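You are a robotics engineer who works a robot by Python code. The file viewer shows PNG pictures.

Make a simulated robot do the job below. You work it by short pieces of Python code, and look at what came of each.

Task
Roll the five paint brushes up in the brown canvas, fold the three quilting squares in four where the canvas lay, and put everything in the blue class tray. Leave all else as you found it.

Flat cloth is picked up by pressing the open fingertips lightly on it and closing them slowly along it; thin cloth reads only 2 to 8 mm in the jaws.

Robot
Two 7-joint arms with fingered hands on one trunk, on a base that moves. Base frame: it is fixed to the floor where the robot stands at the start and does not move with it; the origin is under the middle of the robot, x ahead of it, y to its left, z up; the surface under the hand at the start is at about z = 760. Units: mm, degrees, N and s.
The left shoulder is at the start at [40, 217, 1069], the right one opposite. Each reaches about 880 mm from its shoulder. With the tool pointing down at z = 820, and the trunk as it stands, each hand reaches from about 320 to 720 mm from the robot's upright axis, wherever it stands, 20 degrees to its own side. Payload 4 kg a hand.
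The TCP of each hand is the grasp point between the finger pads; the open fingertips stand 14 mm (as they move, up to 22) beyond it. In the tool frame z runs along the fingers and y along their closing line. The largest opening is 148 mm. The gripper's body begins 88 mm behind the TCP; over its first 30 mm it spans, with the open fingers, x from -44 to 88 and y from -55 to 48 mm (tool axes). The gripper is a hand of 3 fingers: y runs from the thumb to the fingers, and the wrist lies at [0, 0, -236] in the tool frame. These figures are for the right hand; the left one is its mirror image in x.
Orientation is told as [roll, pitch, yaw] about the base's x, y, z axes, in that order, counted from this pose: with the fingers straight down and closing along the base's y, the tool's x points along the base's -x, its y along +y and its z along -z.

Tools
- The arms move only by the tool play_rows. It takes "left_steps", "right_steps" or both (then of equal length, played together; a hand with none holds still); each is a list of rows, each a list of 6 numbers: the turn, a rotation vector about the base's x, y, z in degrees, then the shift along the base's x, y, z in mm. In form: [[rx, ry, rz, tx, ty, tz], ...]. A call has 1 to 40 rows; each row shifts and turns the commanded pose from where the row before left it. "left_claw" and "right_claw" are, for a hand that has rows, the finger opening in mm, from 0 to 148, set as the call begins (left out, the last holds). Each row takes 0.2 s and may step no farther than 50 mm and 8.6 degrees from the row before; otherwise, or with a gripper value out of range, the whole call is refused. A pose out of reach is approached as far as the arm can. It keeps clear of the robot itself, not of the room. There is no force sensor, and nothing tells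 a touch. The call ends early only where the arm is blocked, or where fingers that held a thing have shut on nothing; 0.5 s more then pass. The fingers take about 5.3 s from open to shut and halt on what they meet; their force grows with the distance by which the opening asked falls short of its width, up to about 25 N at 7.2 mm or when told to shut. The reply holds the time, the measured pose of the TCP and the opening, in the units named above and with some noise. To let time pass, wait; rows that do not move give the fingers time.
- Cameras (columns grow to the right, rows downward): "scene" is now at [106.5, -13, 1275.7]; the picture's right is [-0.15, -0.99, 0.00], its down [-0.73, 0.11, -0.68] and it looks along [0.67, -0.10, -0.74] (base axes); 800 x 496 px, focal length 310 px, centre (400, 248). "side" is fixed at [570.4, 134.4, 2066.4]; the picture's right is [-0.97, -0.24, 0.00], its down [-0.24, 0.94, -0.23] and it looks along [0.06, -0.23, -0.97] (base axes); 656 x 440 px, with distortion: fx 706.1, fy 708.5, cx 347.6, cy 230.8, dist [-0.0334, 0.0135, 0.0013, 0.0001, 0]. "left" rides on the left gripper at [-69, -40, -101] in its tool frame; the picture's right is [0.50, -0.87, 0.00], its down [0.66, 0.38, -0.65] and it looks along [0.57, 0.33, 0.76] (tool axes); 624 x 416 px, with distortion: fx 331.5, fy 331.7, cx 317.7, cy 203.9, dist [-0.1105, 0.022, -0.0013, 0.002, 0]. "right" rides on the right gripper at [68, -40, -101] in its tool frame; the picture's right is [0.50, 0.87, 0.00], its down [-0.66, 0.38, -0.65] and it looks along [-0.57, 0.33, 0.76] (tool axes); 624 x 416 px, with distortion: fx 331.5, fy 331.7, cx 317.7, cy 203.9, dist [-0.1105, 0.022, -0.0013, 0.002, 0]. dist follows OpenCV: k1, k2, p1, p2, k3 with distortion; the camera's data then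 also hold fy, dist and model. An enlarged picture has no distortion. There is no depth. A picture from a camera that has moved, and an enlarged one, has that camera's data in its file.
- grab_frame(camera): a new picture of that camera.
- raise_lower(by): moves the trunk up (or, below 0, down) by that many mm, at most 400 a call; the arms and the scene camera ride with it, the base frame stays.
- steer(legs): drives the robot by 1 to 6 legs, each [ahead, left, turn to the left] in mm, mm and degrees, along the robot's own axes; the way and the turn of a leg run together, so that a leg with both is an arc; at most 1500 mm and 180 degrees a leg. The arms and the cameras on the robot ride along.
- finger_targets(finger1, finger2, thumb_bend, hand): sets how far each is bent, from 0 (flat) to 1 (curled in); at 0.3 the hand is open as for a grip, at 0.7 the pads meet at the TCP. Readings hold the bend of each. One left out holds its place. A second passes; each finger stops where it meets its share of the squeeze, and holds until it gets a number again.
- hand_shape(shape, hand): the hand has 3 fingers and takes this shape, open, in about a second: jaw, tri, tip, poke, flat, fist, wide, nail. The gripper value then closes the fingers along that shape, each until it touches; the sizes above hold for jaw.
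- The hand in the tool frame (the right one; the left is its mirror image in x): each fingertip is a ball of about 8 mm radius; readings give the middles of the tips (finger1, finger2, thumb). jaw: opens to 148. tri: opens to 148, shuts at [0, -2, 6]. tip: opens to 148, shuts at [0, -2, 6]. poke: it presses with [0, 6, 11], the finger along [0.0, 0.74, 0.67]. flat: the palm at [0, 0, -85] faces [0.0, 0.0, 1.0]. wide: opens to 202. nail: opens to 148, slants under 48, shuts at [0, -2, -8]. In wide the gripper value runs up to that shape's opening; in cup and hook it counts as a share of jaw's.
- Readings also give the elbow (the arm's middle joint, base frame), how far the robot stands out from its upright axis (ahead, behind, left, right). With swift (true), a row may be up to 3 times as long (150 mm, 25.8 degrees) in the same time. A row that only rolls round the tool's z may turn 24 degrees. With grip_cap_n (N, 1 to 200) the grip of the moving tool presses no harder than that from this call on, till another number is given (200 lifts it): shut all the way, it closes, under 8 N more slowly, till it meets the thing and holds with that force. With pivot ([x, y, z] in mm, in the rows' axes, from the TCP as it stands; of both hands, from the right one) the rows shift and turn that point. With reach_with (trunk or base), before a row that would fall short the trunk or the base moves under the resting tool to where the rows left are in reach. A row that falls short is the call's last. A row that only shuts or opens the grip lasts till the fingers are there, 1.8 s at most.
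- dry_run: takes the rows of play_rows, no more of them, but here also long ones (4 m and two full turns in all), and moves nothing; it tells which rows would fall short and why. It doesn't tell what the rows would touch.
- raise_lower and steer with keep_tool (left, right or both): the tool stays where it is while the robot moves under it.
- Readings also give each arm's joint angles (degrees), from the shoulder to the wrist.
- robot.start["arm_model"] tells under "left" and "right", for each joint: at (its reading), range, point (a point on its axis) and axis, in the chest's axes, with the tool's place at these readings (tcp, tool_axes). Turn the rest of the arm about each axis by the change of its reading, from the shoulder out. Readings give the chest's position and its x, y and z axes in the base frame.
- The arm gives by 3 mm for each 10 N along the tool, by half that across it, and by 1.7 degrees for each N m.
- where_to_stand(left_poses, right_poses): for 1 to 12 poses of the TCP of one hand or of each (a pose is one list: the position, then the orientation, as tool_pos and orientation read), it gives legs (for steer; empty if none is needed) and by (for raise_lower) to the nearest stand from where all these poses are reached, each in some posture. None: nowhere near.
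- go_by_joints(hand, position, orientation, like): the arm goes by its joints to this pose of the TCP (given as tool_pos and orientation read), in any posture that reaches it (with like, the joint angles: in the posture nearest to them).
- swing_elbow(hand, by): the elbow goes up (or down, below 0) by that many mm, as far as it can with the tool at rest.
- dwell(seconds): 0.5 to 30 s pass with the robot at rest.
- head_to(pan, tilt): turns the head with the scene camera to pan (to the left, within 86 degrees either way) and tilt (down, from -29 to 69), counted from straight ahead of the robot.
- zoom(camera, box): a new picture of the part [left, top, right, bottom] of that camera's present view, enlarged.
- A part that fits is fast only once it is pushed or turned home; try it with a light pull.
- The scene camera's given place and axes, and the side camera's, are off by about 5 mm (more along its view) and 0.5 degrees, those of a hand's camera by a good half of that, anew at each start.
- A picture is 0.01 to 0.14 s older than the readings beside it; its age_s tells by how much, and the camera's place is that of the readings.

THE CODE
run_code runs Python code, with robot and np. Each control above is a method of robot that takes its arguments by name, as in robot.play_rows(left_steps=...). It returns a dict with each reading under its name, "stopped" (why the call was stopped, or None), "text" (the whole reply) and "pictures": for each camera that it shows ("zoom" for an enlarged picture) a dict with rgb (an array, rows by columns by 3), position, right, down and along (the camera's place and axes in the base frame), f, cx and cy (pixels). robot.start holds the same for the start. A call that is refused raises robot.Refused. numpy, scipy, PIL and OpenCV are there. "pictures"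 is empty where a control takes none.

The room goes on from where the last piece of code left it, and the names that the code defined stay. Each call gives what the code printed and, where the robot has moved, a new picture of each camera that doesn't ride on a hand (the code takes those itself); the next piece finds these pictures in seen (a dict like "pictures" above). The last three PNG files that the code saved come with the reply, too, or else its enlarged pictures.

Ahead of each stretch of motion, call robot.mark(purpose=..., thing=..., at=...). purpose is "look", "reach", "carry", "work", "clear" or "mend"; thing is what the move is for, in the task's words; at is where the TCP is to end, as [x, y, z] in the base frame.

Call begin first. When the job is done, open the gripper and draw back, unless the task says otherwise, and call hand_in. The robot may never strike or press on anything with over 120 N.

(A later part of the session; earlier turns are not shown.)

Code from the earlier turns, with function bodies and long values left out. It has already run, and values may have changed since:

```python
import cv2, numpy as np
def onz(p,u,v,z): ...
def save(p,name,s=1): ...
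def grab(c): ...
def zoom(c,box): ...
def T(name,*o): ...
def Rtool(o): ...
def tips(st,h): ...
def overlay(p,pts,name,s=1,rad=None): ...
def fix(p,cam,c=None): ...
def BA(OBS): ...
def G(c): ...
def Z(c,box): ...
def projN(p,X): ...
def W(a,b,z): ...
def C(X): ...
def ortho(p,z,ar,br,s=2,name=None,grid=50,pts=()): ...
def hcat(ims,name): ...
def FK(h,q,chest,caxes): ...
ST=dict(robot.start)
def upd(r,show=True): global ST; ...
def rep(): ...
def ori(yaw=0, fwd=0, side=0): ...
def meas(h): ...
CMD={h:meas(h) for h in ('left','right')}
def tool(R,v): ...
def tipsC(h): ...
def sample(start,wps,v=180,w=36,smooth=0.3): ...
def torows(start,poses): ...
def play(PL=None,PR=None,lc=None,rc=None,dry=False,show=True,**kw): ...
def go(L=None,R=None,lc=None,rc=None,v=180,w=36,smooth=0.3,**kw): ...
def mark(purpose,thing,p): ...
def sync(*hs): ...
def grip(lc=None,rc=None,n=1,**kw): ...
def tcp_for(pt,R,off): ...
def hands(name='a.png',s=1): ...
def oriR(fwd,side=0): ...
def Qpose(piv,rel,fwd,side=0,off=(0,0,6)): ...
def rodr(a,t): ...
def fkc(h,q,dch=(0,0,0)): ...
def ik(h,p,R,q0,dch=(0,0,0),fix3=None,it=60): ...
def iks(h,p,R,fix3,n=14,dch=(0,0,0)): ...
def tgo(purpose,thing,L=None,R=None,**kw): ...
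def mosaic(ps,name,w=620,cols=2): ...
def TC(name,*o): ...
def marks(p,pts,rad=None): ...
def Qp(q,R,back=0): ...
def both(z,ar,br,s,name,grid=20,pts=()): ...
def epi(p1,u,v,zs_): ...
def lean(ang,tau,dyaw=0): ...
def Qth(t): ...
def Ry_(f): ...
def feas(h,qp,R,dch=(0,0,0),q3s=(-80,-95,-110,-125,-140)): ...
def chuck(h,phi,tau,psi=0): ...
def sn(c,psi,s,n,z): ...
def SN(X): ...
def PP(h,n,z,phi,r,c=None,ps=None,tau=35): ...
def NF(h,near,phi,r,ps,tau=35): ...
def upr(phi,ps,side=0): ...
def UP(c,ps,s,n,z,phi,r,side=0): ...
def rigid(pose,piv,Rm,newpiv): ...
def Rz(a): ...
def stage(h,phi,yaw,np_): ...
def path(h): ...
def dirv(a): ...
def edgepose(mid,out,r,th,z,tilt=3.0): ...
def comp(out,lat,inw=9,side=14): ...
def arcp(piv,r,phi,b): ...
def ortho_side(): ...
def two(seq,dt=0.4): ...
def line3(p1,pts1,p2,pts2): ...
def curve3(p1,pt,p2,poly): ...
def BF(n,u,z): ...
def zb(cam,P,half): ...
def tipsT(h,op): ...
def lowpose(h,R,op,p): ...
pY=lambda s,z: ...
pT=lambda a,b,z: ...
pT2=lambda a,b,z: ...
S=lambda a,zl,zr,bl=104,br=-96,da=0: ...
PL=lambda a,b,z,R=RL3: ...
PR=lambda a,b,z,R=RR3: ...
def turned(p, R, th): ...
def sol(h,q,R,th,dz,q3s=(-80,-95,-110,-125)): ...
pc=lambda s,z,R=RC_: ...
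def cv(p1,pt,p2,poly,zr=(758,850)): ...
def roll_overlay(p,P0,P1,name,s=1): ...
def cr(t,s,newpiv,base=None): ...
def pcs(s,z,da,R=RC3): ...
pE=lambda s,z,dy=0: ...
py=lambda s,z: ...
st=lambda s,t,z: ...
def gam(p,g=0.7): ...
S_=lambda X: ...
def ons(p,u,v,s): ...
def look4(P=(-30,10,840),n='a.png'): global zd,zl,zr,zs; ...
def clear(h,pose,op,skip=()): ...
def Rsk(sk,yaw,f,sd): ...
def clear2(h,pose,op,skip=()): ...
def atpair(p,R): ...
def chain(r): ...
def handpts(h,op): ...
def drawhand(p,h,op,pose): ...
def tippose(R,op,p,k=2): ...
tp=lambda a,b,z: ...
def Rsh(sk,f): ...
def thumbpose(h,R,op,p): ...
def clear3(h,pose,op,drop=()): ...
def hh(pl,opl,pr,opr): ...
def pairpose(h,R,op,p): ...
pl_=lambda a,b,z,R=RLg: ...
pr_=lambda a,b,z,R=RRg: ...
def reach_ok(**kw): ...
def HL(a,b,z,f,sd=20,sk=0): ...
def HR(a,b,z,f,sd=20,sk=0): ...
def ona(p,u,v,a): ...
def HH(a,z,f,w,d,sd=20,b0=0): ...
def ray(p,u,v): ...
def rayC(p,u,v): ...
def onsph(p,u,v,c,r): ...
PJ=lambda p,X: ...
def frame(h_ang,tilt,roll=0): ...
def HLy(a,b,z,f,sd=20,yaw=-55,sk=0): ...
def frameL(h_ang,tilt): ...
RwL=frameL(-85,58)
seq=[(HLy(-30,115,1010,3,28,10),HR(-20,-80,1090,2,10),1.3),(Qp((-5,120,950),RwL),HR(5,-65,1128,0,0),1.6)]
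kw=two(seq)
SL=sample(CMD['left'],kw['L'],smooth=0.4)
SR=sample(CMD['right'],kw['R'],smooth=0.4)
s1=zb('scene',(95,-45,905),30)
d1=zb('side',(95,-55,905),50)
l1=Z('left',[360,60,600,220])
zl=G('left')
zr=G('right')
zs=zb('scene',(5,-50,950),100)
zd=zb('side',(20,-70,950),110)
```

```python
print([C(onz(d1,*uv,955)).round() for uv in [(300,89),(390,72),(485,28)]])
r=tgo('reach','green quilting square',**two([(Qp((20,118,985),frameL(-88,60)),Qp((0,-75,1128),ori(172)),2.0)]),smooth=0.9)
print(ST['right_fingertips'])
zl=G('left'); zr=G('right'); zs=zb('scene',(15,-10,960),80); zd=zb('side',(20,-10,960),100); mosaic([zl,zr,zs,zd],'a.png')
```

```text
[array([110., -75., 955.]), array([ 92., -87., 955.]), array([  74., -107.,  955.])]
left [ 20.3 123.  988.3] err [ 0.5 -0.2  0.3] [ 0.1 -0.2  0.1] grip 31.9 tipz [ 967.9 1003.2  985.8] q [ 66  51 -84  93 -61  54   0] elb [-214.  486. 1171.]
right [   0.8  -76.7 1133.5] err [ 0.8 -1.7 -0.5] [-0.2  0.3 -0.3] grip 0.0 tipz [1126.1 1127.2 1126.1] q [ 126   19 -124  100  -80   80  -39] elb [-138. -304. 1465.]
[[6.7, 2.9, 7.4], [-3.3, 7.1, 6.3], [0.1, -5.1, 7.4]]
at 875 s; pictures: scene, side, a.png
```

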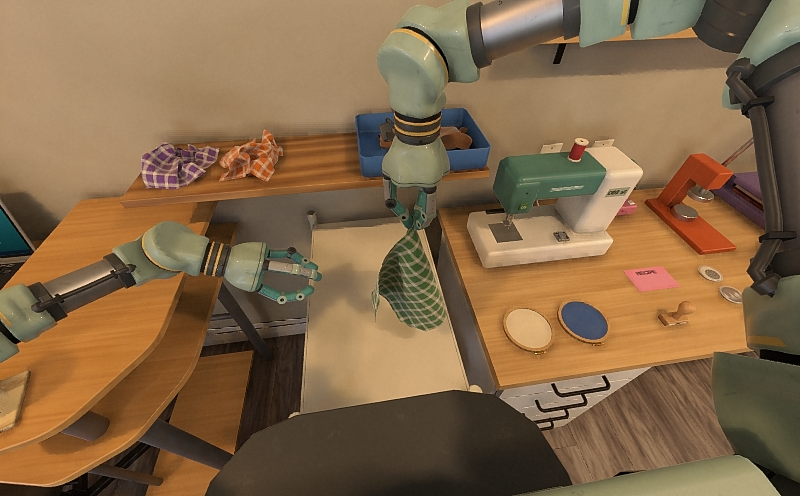

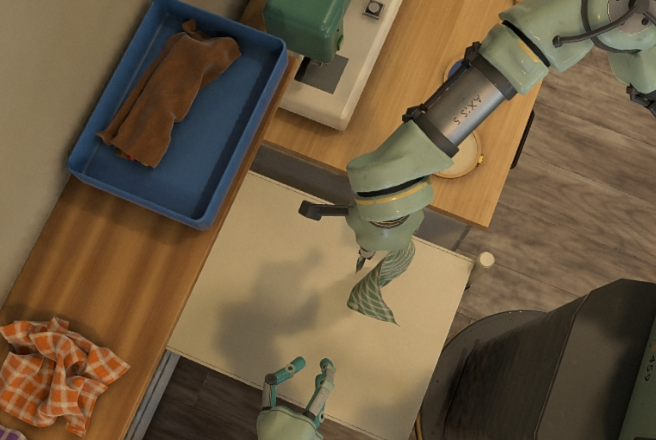

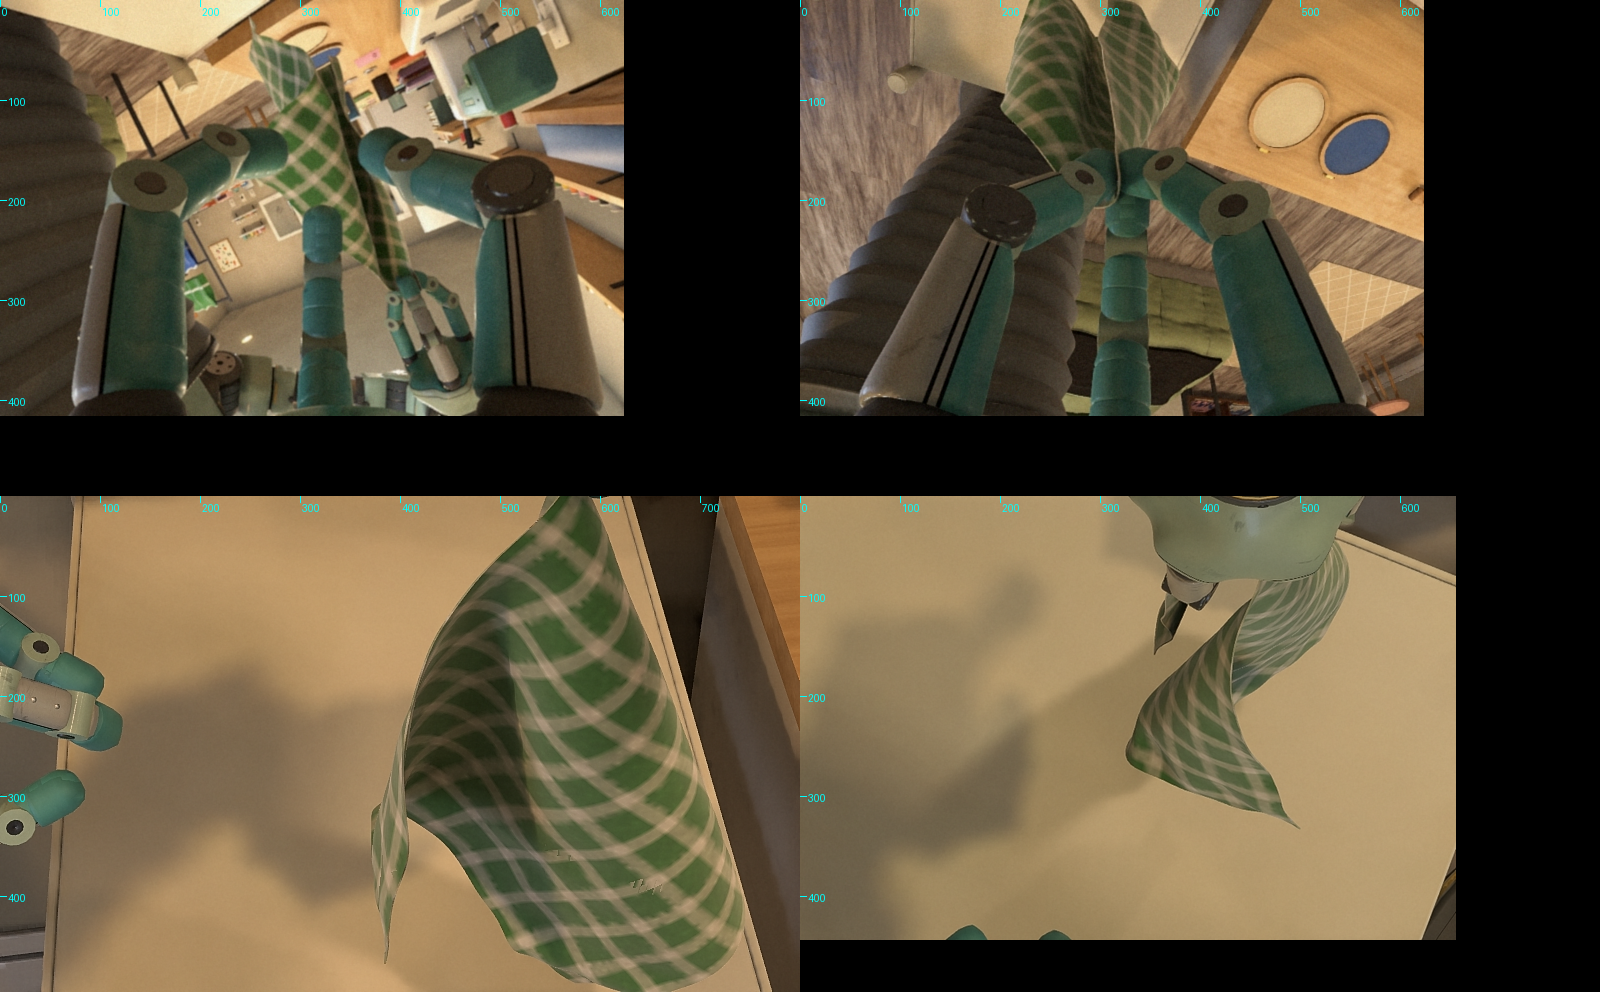

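```python
r=play(None,[CMD['right']]*8,grip_cap_n=6)
print(ST['right_fingertips'])
zl=G('left'); zr=G('right'); zs=zb('scene',(15,-10,960),80); zd=zb('side',(20,-10,960),100); mosaic([zl,zr,zs,zd],'a.png')
```

```text
right [   0.7  -76.1 1134. ] err [ 0.7 -1.1  0. ] [-0.2  0.3 -0.3] grip 0.0 tipz [1126.6 1126.4 1125.7] q [ 126   19 -124  100  -80   80  -40] elb [-138. -304. 1465.]
[[6.7, 2.9, 7.4], [-3.5, 7.4, 7.6], [-0.3, -6.8, 8.3]]
at 880 s; pictures: scene, side, a.png
```

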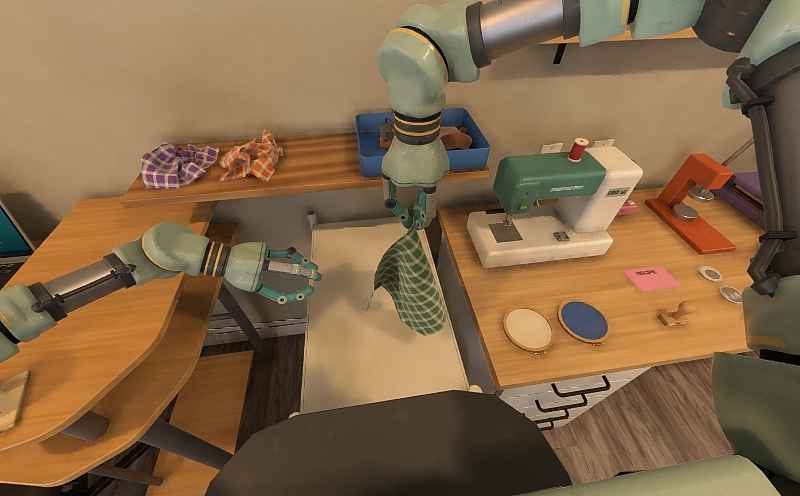

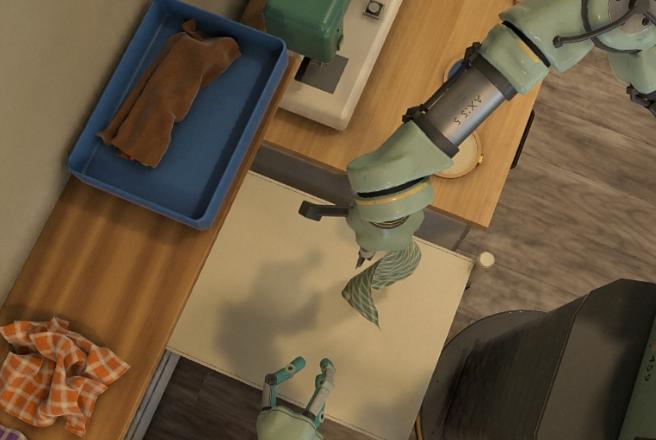

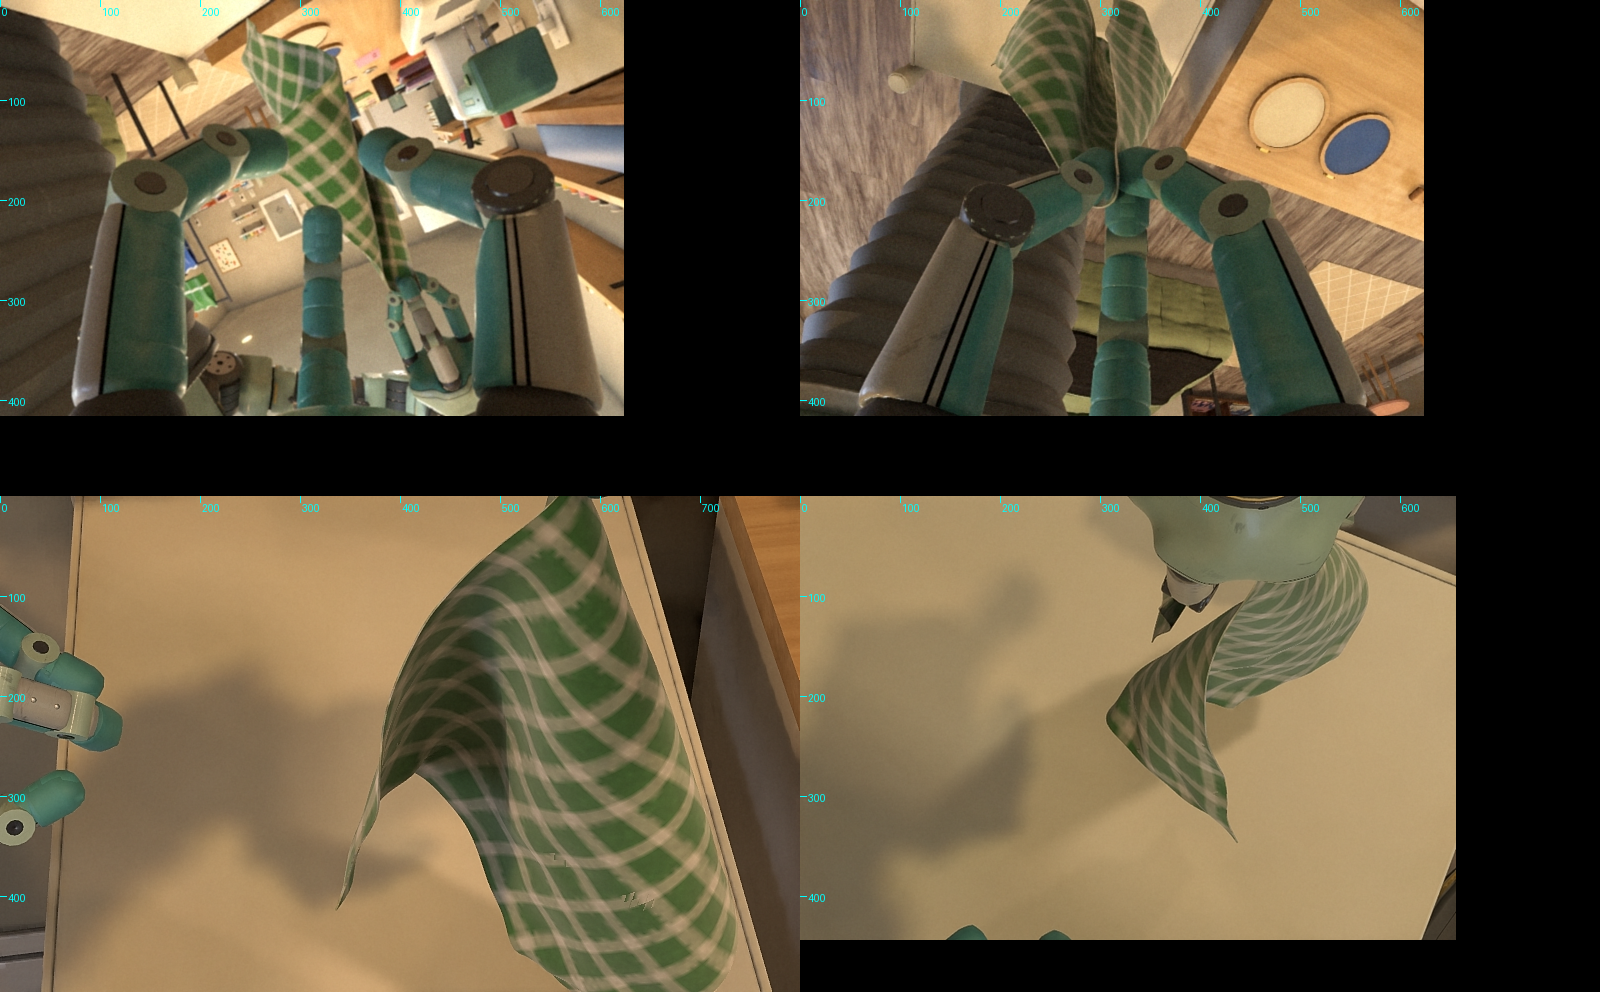

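```python
ims=[]
upd(robot.dwell(seconds=6),False)
for i in range(4):
    upd(robot.dwell(seconds=0.5),False); ims.append(zb('side',(-10,-10,960),70))
mosaic(ims,'a.png'); print(ST['right_fingertips'])
```

```text
[[6.7, 2.9, 7.4], [-3.5, 7.4, 7.6], [-0.3, -6.8, 8.3]]
at 888 s; pictures: scene, side, a.png
```

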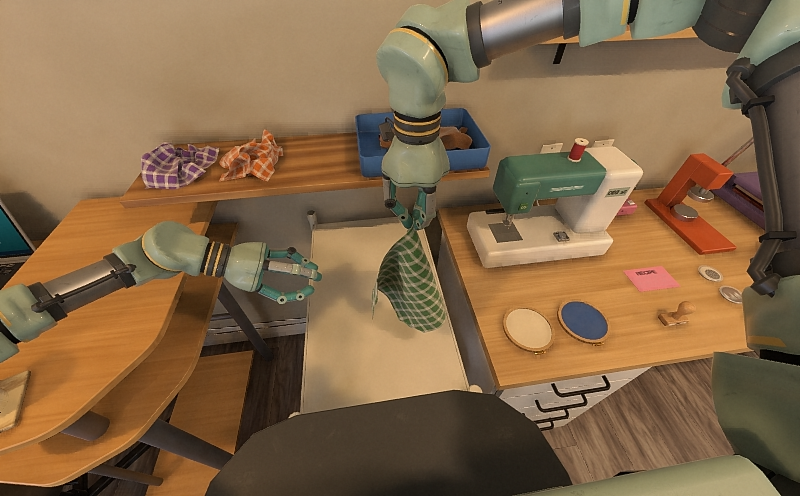

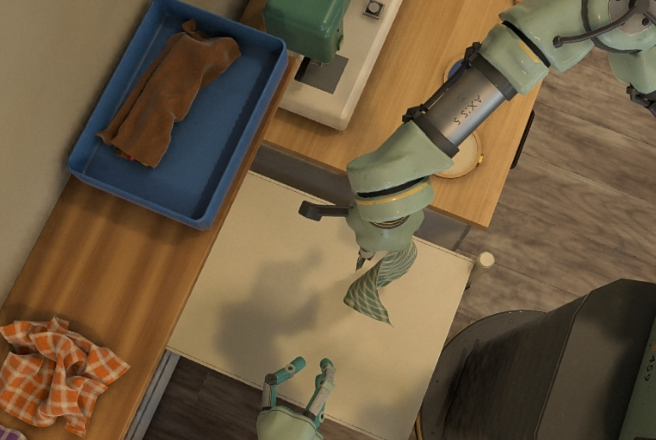

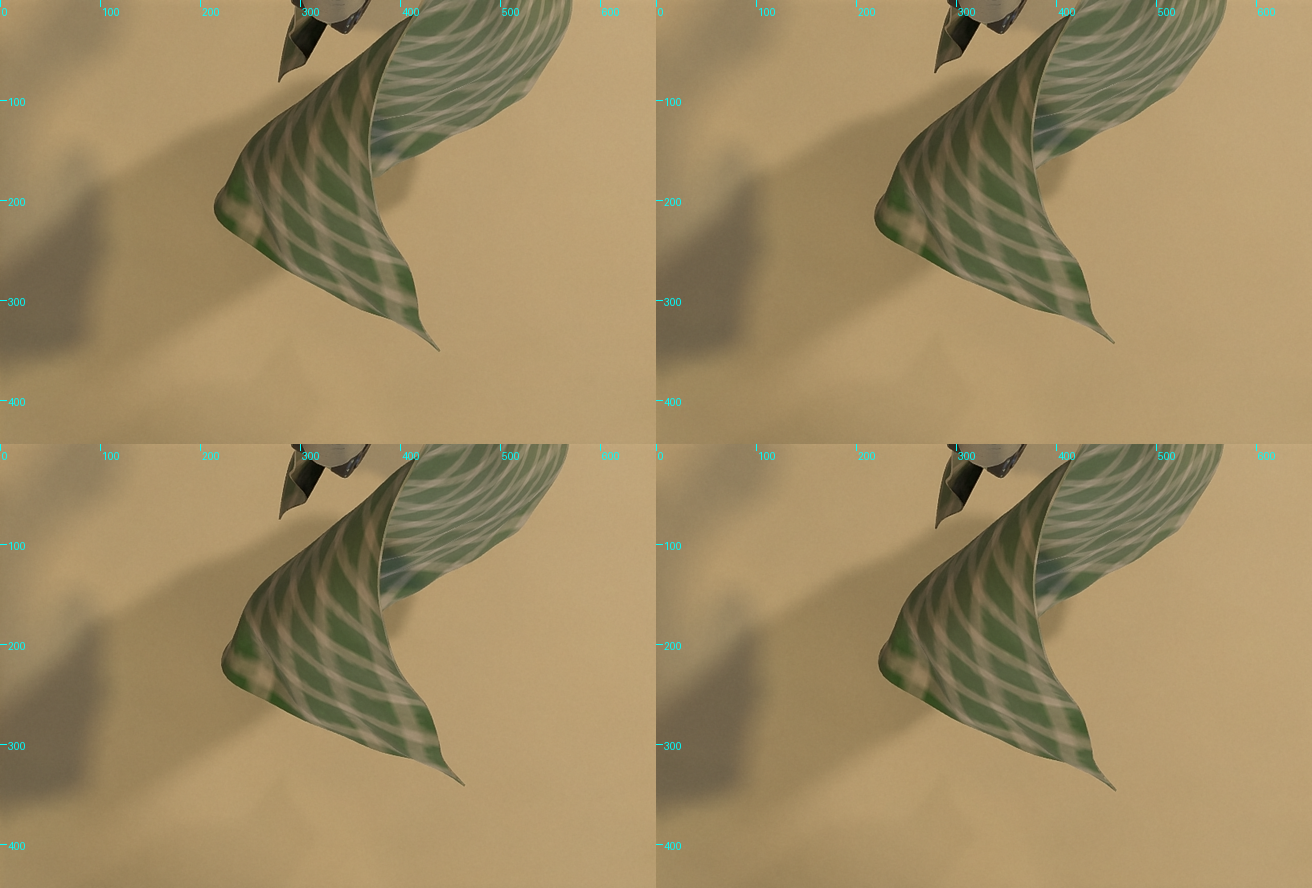

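```python
ps=zb('scene',(-10,-10,960),110); pd=zb('side',(-10,-10,960),70); pl=G('left'); pr=G('right')
print([p['rgb'].shape for p in (ps,pd,pl,pr)])
mosaic([ps,pd],'a.png'); mosaic([pl,pr],'b.png'); mosaic([G('scene'),G('side')],'c.png')
print(meas('left')[0],meas('right')[0],tipsC('right'))
```

```text
[(496, 800, 3), (444, 656, 3), (416, 624, 3), (416, 624, 3)]
[ 20.2 123.  988.3] [   0.7  -76.1 1134. ] [[   6.9  -80.  1126.6]
 [  -3.9  -83.  1126.4]
 [   1.4  -69.4 1125.7]]
at 888 s; pictures: a.png, b.png, c.png
```

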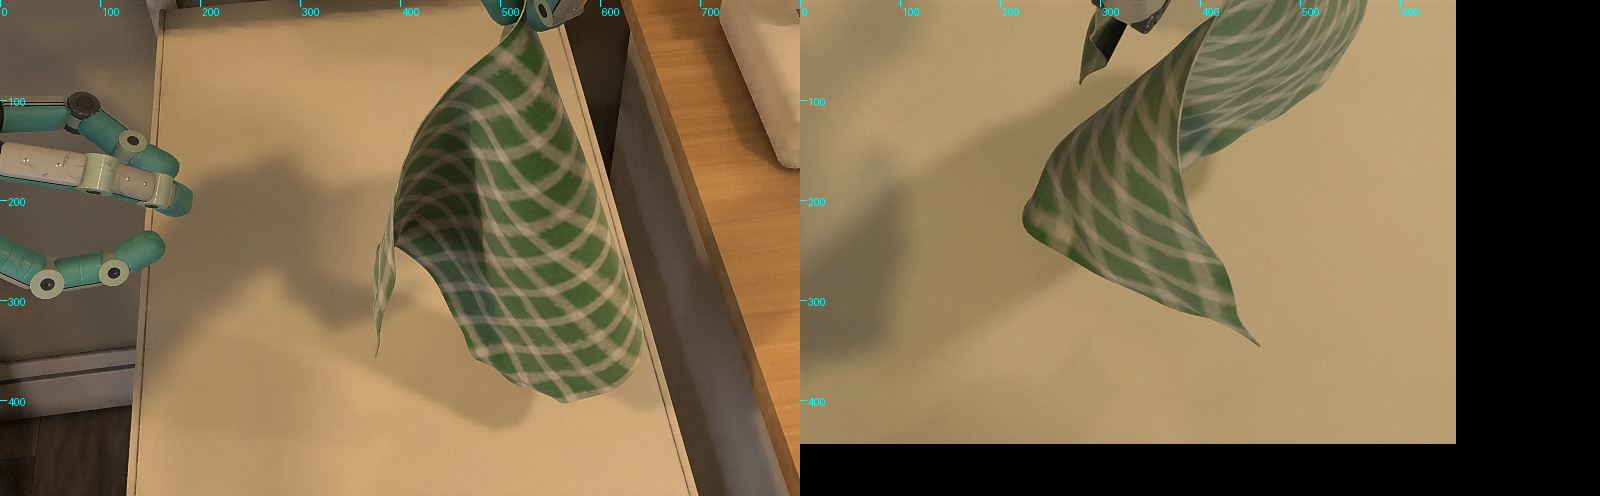

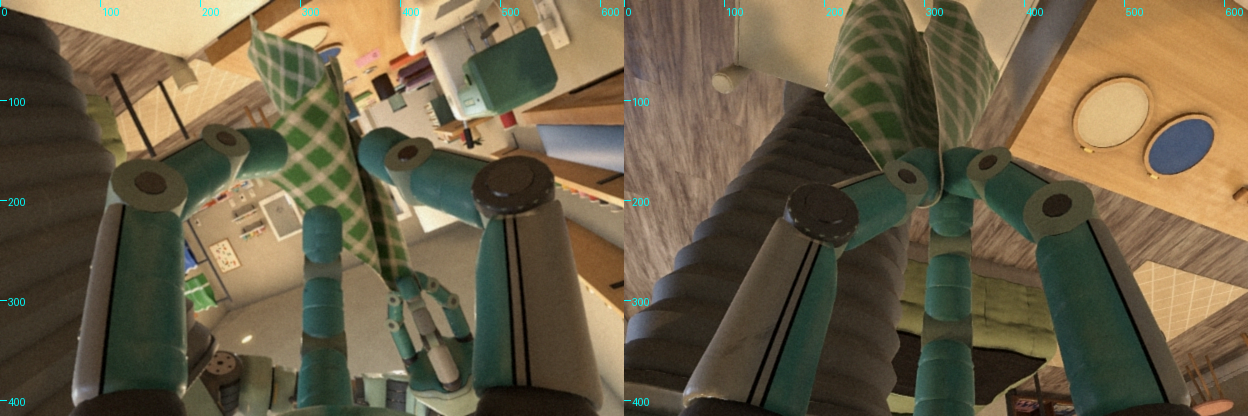

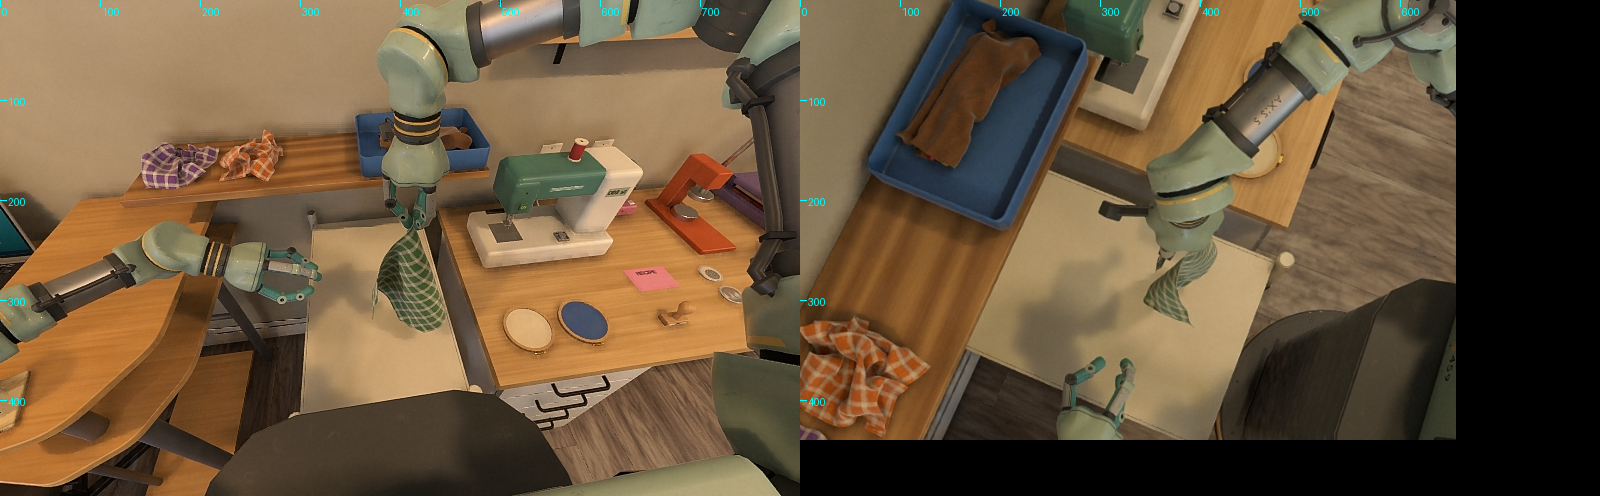

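```python
K=TC('corner',(ps,376,357),(pd,459,347))
K2=TC('corner3',(ps,376,357),(pd,459,347),(pl,251,16))
pl2=Z('left',[200,0,420,146])
mosaic([pl2],'a.png',cols=1)
print(pl2['rgb'].shape, C(pd['position']),C(ps['position']),C(pl['position']))
```

```text
corner [-66.2   9.1 944.4] [0.6, 0.6]
corner3 [-32.    3.7 864.5] [12.4, 36.2, 28.0]
(414, 624, 3) [ -42.5  142.5 2064.4] [-374.3   -4.5 1478. ] [ 54.3 247.7 979.4]
at 888 s; pictures: a.png
```

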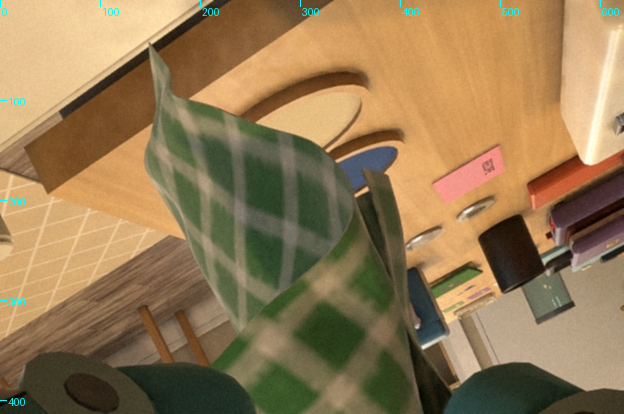

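```python
ps2=zb('scene',(-50,9,955),35); pd2=zb('side',(-45,9,955),35)
mosaic([ps2,pd2],'a.png')
```

```text
at 888 s; pictures: a.png
```

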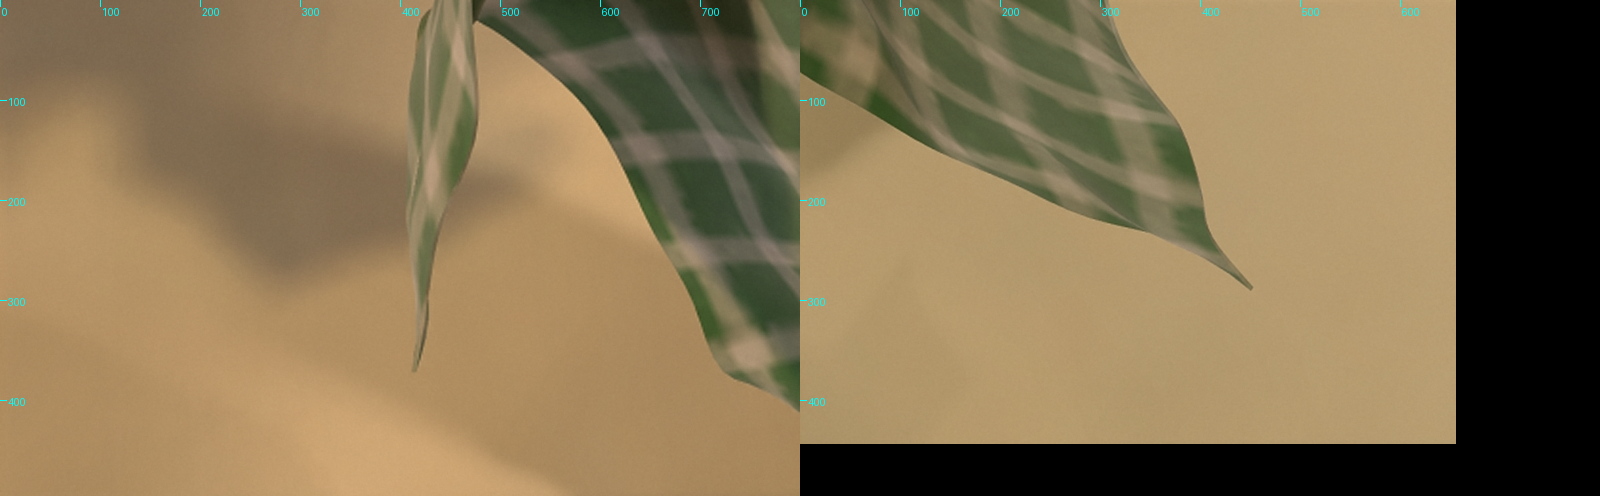

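```python
K=TC('corner',(ps2,415,372),(pd2,452,289))
up=[(415,372),(420,310),(412,220),(425,150),(427,60),(432,0)]
lo=[(415,372),(428,310),(440,230),(478,130),(475,25)]
for p in [(405,215),(380,125),(320,30)]: print('up',cv(pd2,p,ps2,up,(900,1100)))
for p in [(350,232),(250,205),(130,148),(0,72)]: print('lo',cv(pd2,p,ps2,lo,(850,1000)))
upb=[(376,357),(378,290),(380,240),(394,205),(400,175),(415,125),(470,65),(525,25)]
for p in [(435,300),(415,250),(385,190),(380,140),(390,70)]: print('upb',cv(pd,p,ps,upb,(900,1130)))
```

```text
corner [-66.6   9.  943.8] [0.3, 0.3]
up (np.float64(0.2), array([-54.2,   5.2, 979. ]))
up (np.float64(5.5), array([ -44.8,   -1.2, 1019.8]))
up (np.float64(85.3), array([ -30.1,  -13.9, 1003.5]))
lo (np.float64(0.2), array([-47.2,   5.7, 932.5]))
lo (np.float64(0.1), array([-29.4,   5.4, 909. ]))
lo (np.float64(0.1), array([ -5.8,   2.4, 892.8]))
lo (np.float64(0.2), array([ 21.9,  -3.5, 872.2]))
upb (np.float64(0.0), array([-52.5,   3.7, 987.5]))
upb (np.float64(0.0), array([ -40.4,   -3.5, 1025.5]))
upb (np.float64(0.0), array([ -24.9,  -13.8, 1048.8]))
upb (np.float64(0.0), array([ -18.1,  -23.3, 1074.5]))
upb (np.float64(0.1), array([ -13.3,  -40.9, 1093.2]))
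at 888 s; pictures: none, as the robot has not moved
```

```python
g=np.array([-45,5.5,949.])
for hd in (-10,-20,-30):
  for t in (45,60):
    R=frameL(hd,t); 
    r=go(L=[Qp(g+np.array([0,60,30]),frameL((hd-88)/2,t),70),Qp(g,R,55),Qp(g,R)],dry=True)
print(ST['left_joints'] if 'left_joints' in ST else ST.keys())
```

```text
15 rows: left hand would fall short: row 7, 8, 9, 10, 11, 12, 13 (row 7: joint 4 at its end (1 is at the shoulder); short by 4.0 mm and 1.0 degrees; another posture of the arm reaches the last pose; with reach_with the robot looks for a place from which the rows are in reach)
left fingertips at the last pose, as now bent (base frame): [[530.0, -13.0, 935.0], [558.0, -22.0, 964.0], [556.0, 17.0, 950.0]]
14 rows: left hand would fall short: row 7, 8, 9, 10, 11, 12 (row 7: joint 4, 5 at its end (1 is at the shoulder); short by 13.0 mm and 6.0 degrees; another posture of the arm reaches the last pose; with reach_with the robot looks for a place from which the rows are in reach)
left fingertips at the last pose, as now bent (base frame): [[534.0, -14.0, 931.0], [554.0, -21.0, 968.0], [555.0, 16.0, 949.0]]
13 rows: left hand would fall short: row 7, 8, 9, 10, 11, 12 (row 7: joint 4 at its end (1 is at the shoulder); short by 8.0 mm and 3.0 degrees; another posture of the arm reaches the last pose; with reach_with the robot looks for a place from which the rows are in reach)
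left fingertips at the last pose, as now bent (base frame): [[529.0, -9.0, 935.0], [555.0, -24.0, 965.0], [559.0, 15.0, 950.0]]
13 rows: left hand would fall short: row 7, 8, 9, 10, 11 (row 7: joint 4, 5 at its end (1 is at the shoulder); short by 13.0 mm and 5.0 degrees; another posture of the arm reaches the last pose; with reach_with the robot looks for a place from which the rows are in reach)
left fingertips at the last pose, as now bent (base frame): [[533.0, -12.0, 932.0], [551.0, -22.0, 968.0], [559.0, 15.0, 950.0]]
12 rows: left hand would fall short: row 8, 9, 10, 11 (row 8: joint 4, 5 at its end (1 is at the shoulder); short by 21.0 mm and 7.0 degrees; another posture of the arm reaches the last pose; with reach_with the robot looks for a place from which the rows are in reach)
left fingertips at the last pose, as now bent (base frame): [[528.0, -6.0, 935.0], [551.0, -25.0, 964.0], [563.0, 12.0, 950.0]]
12 rows: left hand would fall short: row 7, 8, 9, 10, 11 (row 7: joint 4, 5 at its end (1 is at the shoulder); short by 6.0 mm and 2.0 degrees; another posture of the arm reaches the last pose; with reach_with the robot looks for a place from which the rows are in reach)
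left fingertips at the last pose, as now bent (base frame): [[532.0, -9.0, 931.0], [548.0, -22.0, 968.0], [563.0, 13.0, 950.0]]
dict_keys(['stopped', 'text', 'clock', 'left_tool_pos', 'left_orientation', 'left_grip_width', 'left_shape', 'left_bend', 'left_fingertips', 'left_joint angles', 'left_elbow', 'right_tool_pos', 'right_orientation', 'right_grip_width', 'right_shape', 'right_bend', 'right_fingertips', 'right_joint angles', 'right_elbow', 'trunk travel left (down, up)', 'robot x, y, heading', 'stands out', 'chest position', 'chest axes', 'head pan, tilt', 'pictures', 'arm_model', "left joints allow a turn about the tool's z of", "right joints allow a turn about the tool's z of", 'stopped in row 8 (right hand)'])
at 888 s; pictures: scene, side
```

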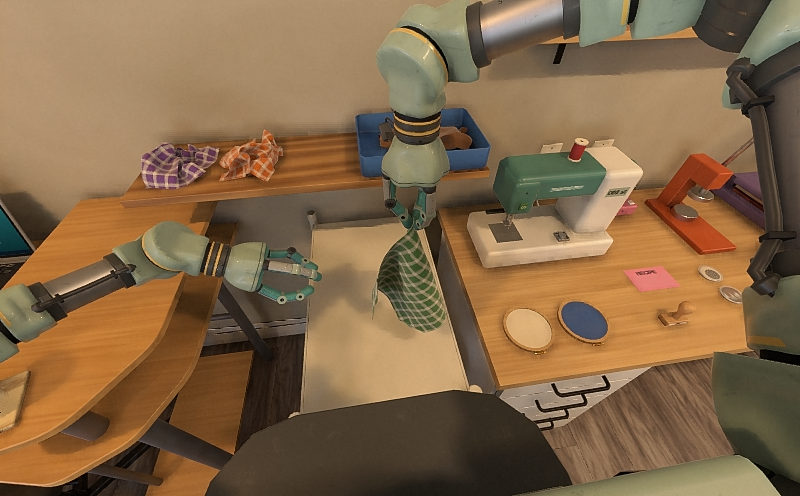

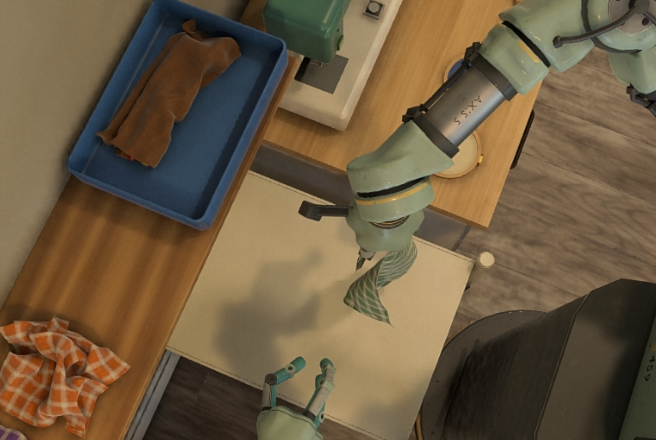

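```python
tgo('carry','green quilting square',R=[Qp((-25,-80,1128),ori(100))],w=16,smooth=2.0,grip_cap_n=6)
mark('reach','green quilting square',CMD['left'][0]); upd(robot.dwell(seconds=5),False)
ps=zb('scene',(30,0,960),110); pd=zb('side',(30,0,960),70)
mosaic([ps,pd],'a.png'); hands('b.png')
```

```text
right [ -24.5  -79.8 1133.7] err [ 0.5  0.2 -0.3] [0.1 0.2 0.1] grip 0.0 tipz [1126.3 1126.2 1125.4] q [ 130   19 -128  106  -76   74   36] elb [-153. -306. 1485.]
at 900 s; pictures: scene, side, a.png, b.png
```

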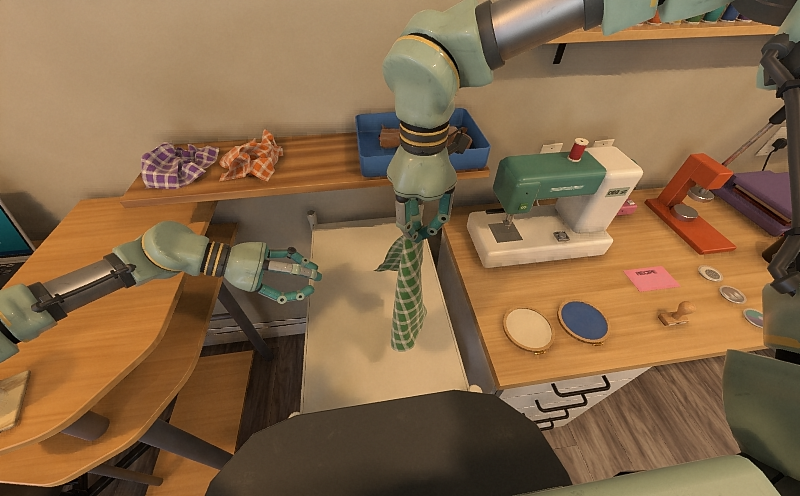

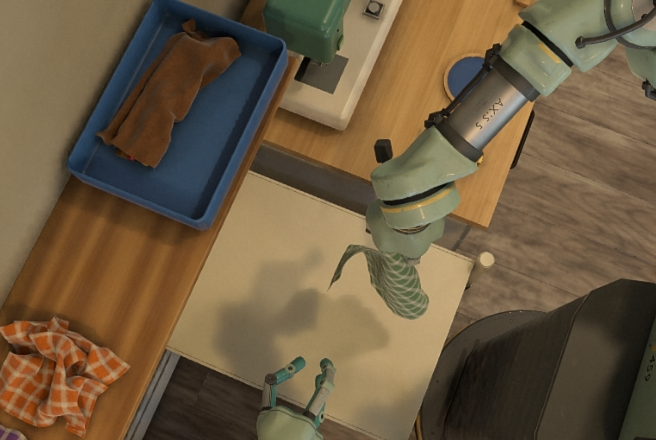

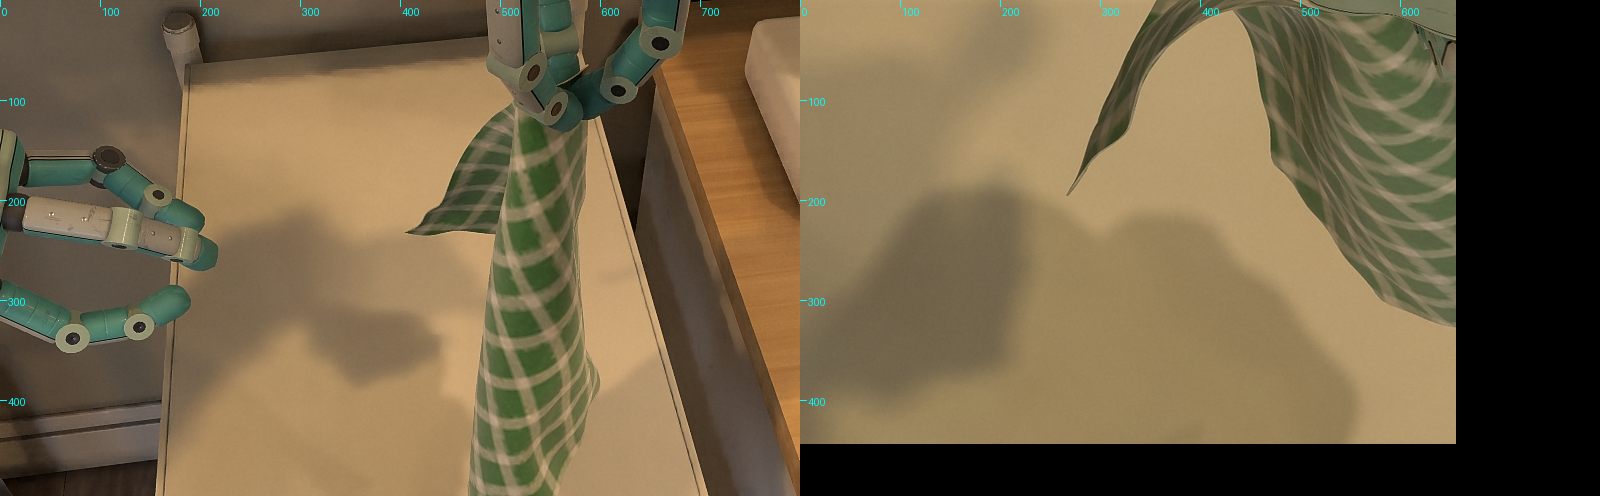

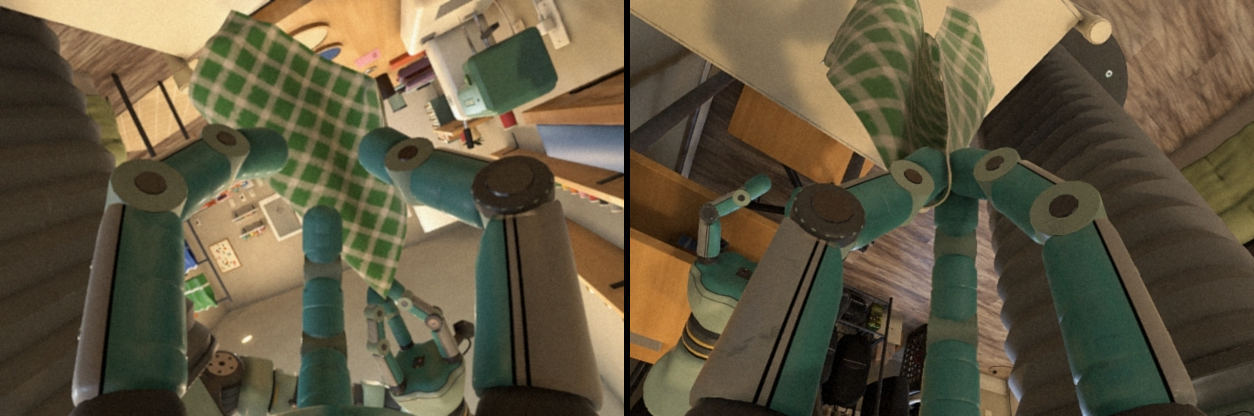

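```python
import time
K=TC('corner',(ps,405,233),(pd,267,195))
L=[]
for i in range(4):
    L.append(zb('side',(40,-10,960),45)); time.sleep(0.3)
ps=zb('scene',(40,-10,960),50)
mosaic(L+[ps],'a.png',cols=3)
```

```text
corner [ 54.2  -2.1 944.1] [0.0, 0.0]
at 900 s; pictures: none, as the robot has not moved
```

View a.png

```text
The path a.png is not an absolute path, it should start with `/`. Maybe you meant /a.png?
```

```python
mosaic([L[0],L[3],ps],'d.png',cols=3)
```

```text
at 900 s; pictures: none, as the robot has not moved
```

```python
mosaic([L[0],L[3],ps],'a.png',cols=2)
```

```text
at 900 s; pictures: a.png
```

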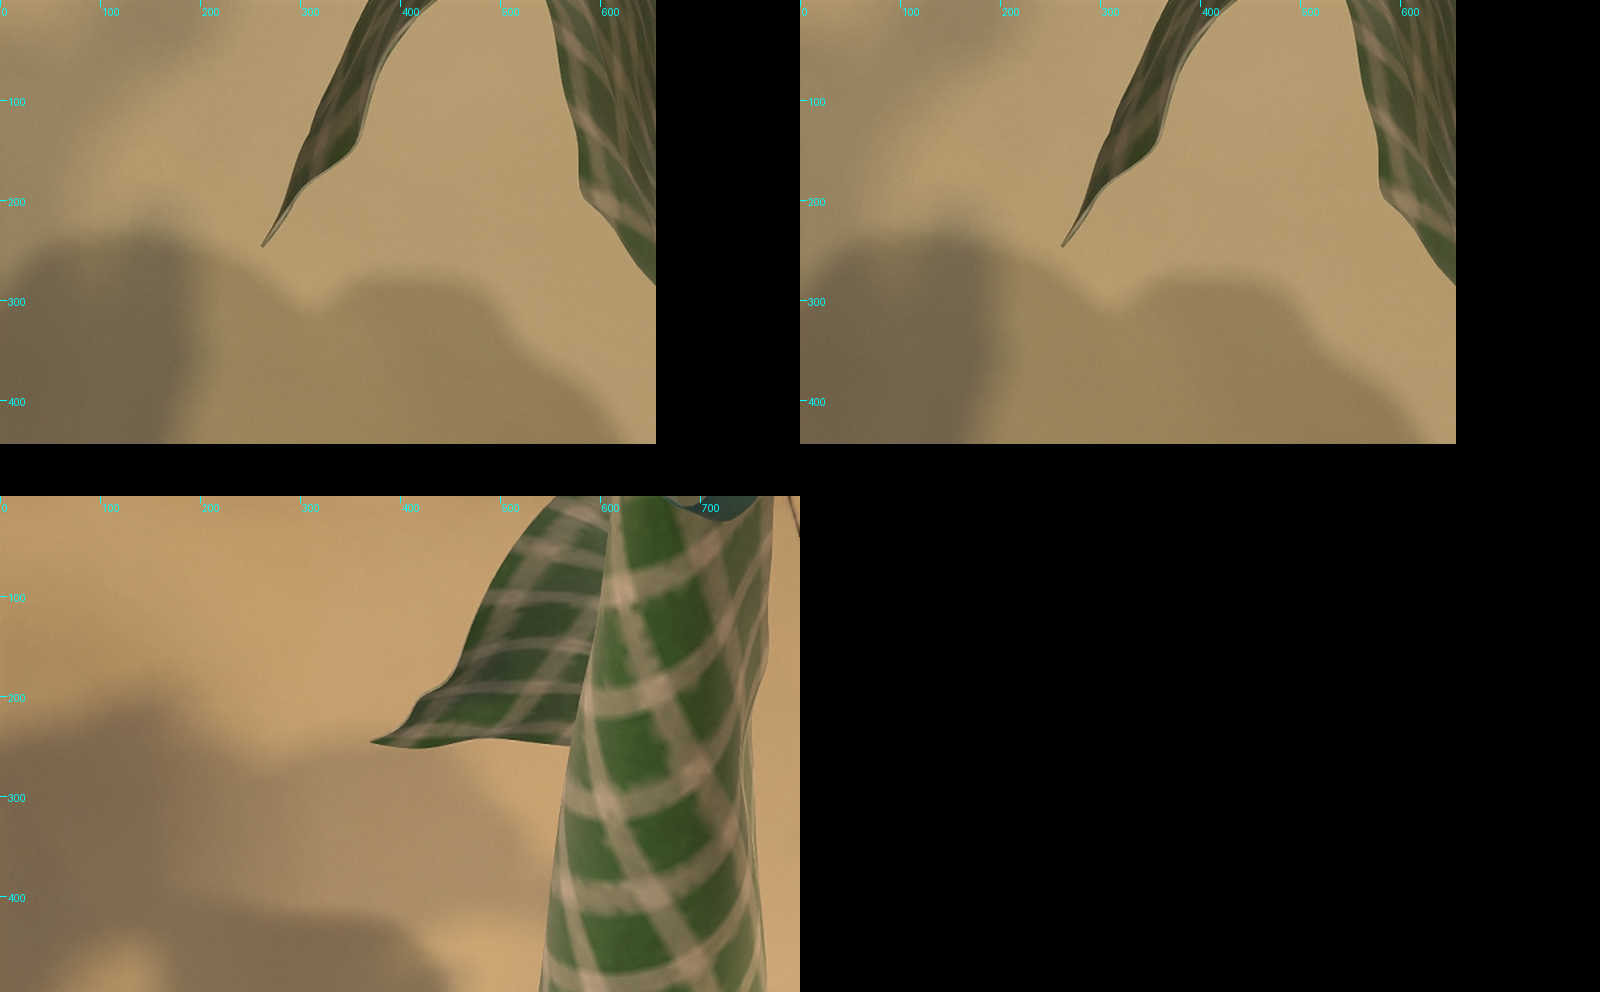

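```python
RG=frameL(-88,60)
tgo('reach','green quilting square',L=[Qp((46,-22,947),RG,62)],v=60,lc=34)
pd=zb('side',(40,-10,960),45); ps=zb('scene',(40,-10,960),50); pl=G('left')
mosaic([pd,ps,pl],'a.png',cols=2); print(tipsC('left'))
```

```text
left [ 44.   35.7 981.5] err [ 0.  -1.1  0.5] [ 0.  -0.   0.2] grip 33.3 tipz [958.5 996.5 978.7] q [ 68  39 -86  89 -65  47   9] elb [-165.  429. 1159.]
[[ 32.   41.  958.5]
 [ 31.7  19.6 996.5]
 [ 69.1  31.4 978.7]]
at 902 s; pictures: scene, side, a.png
```

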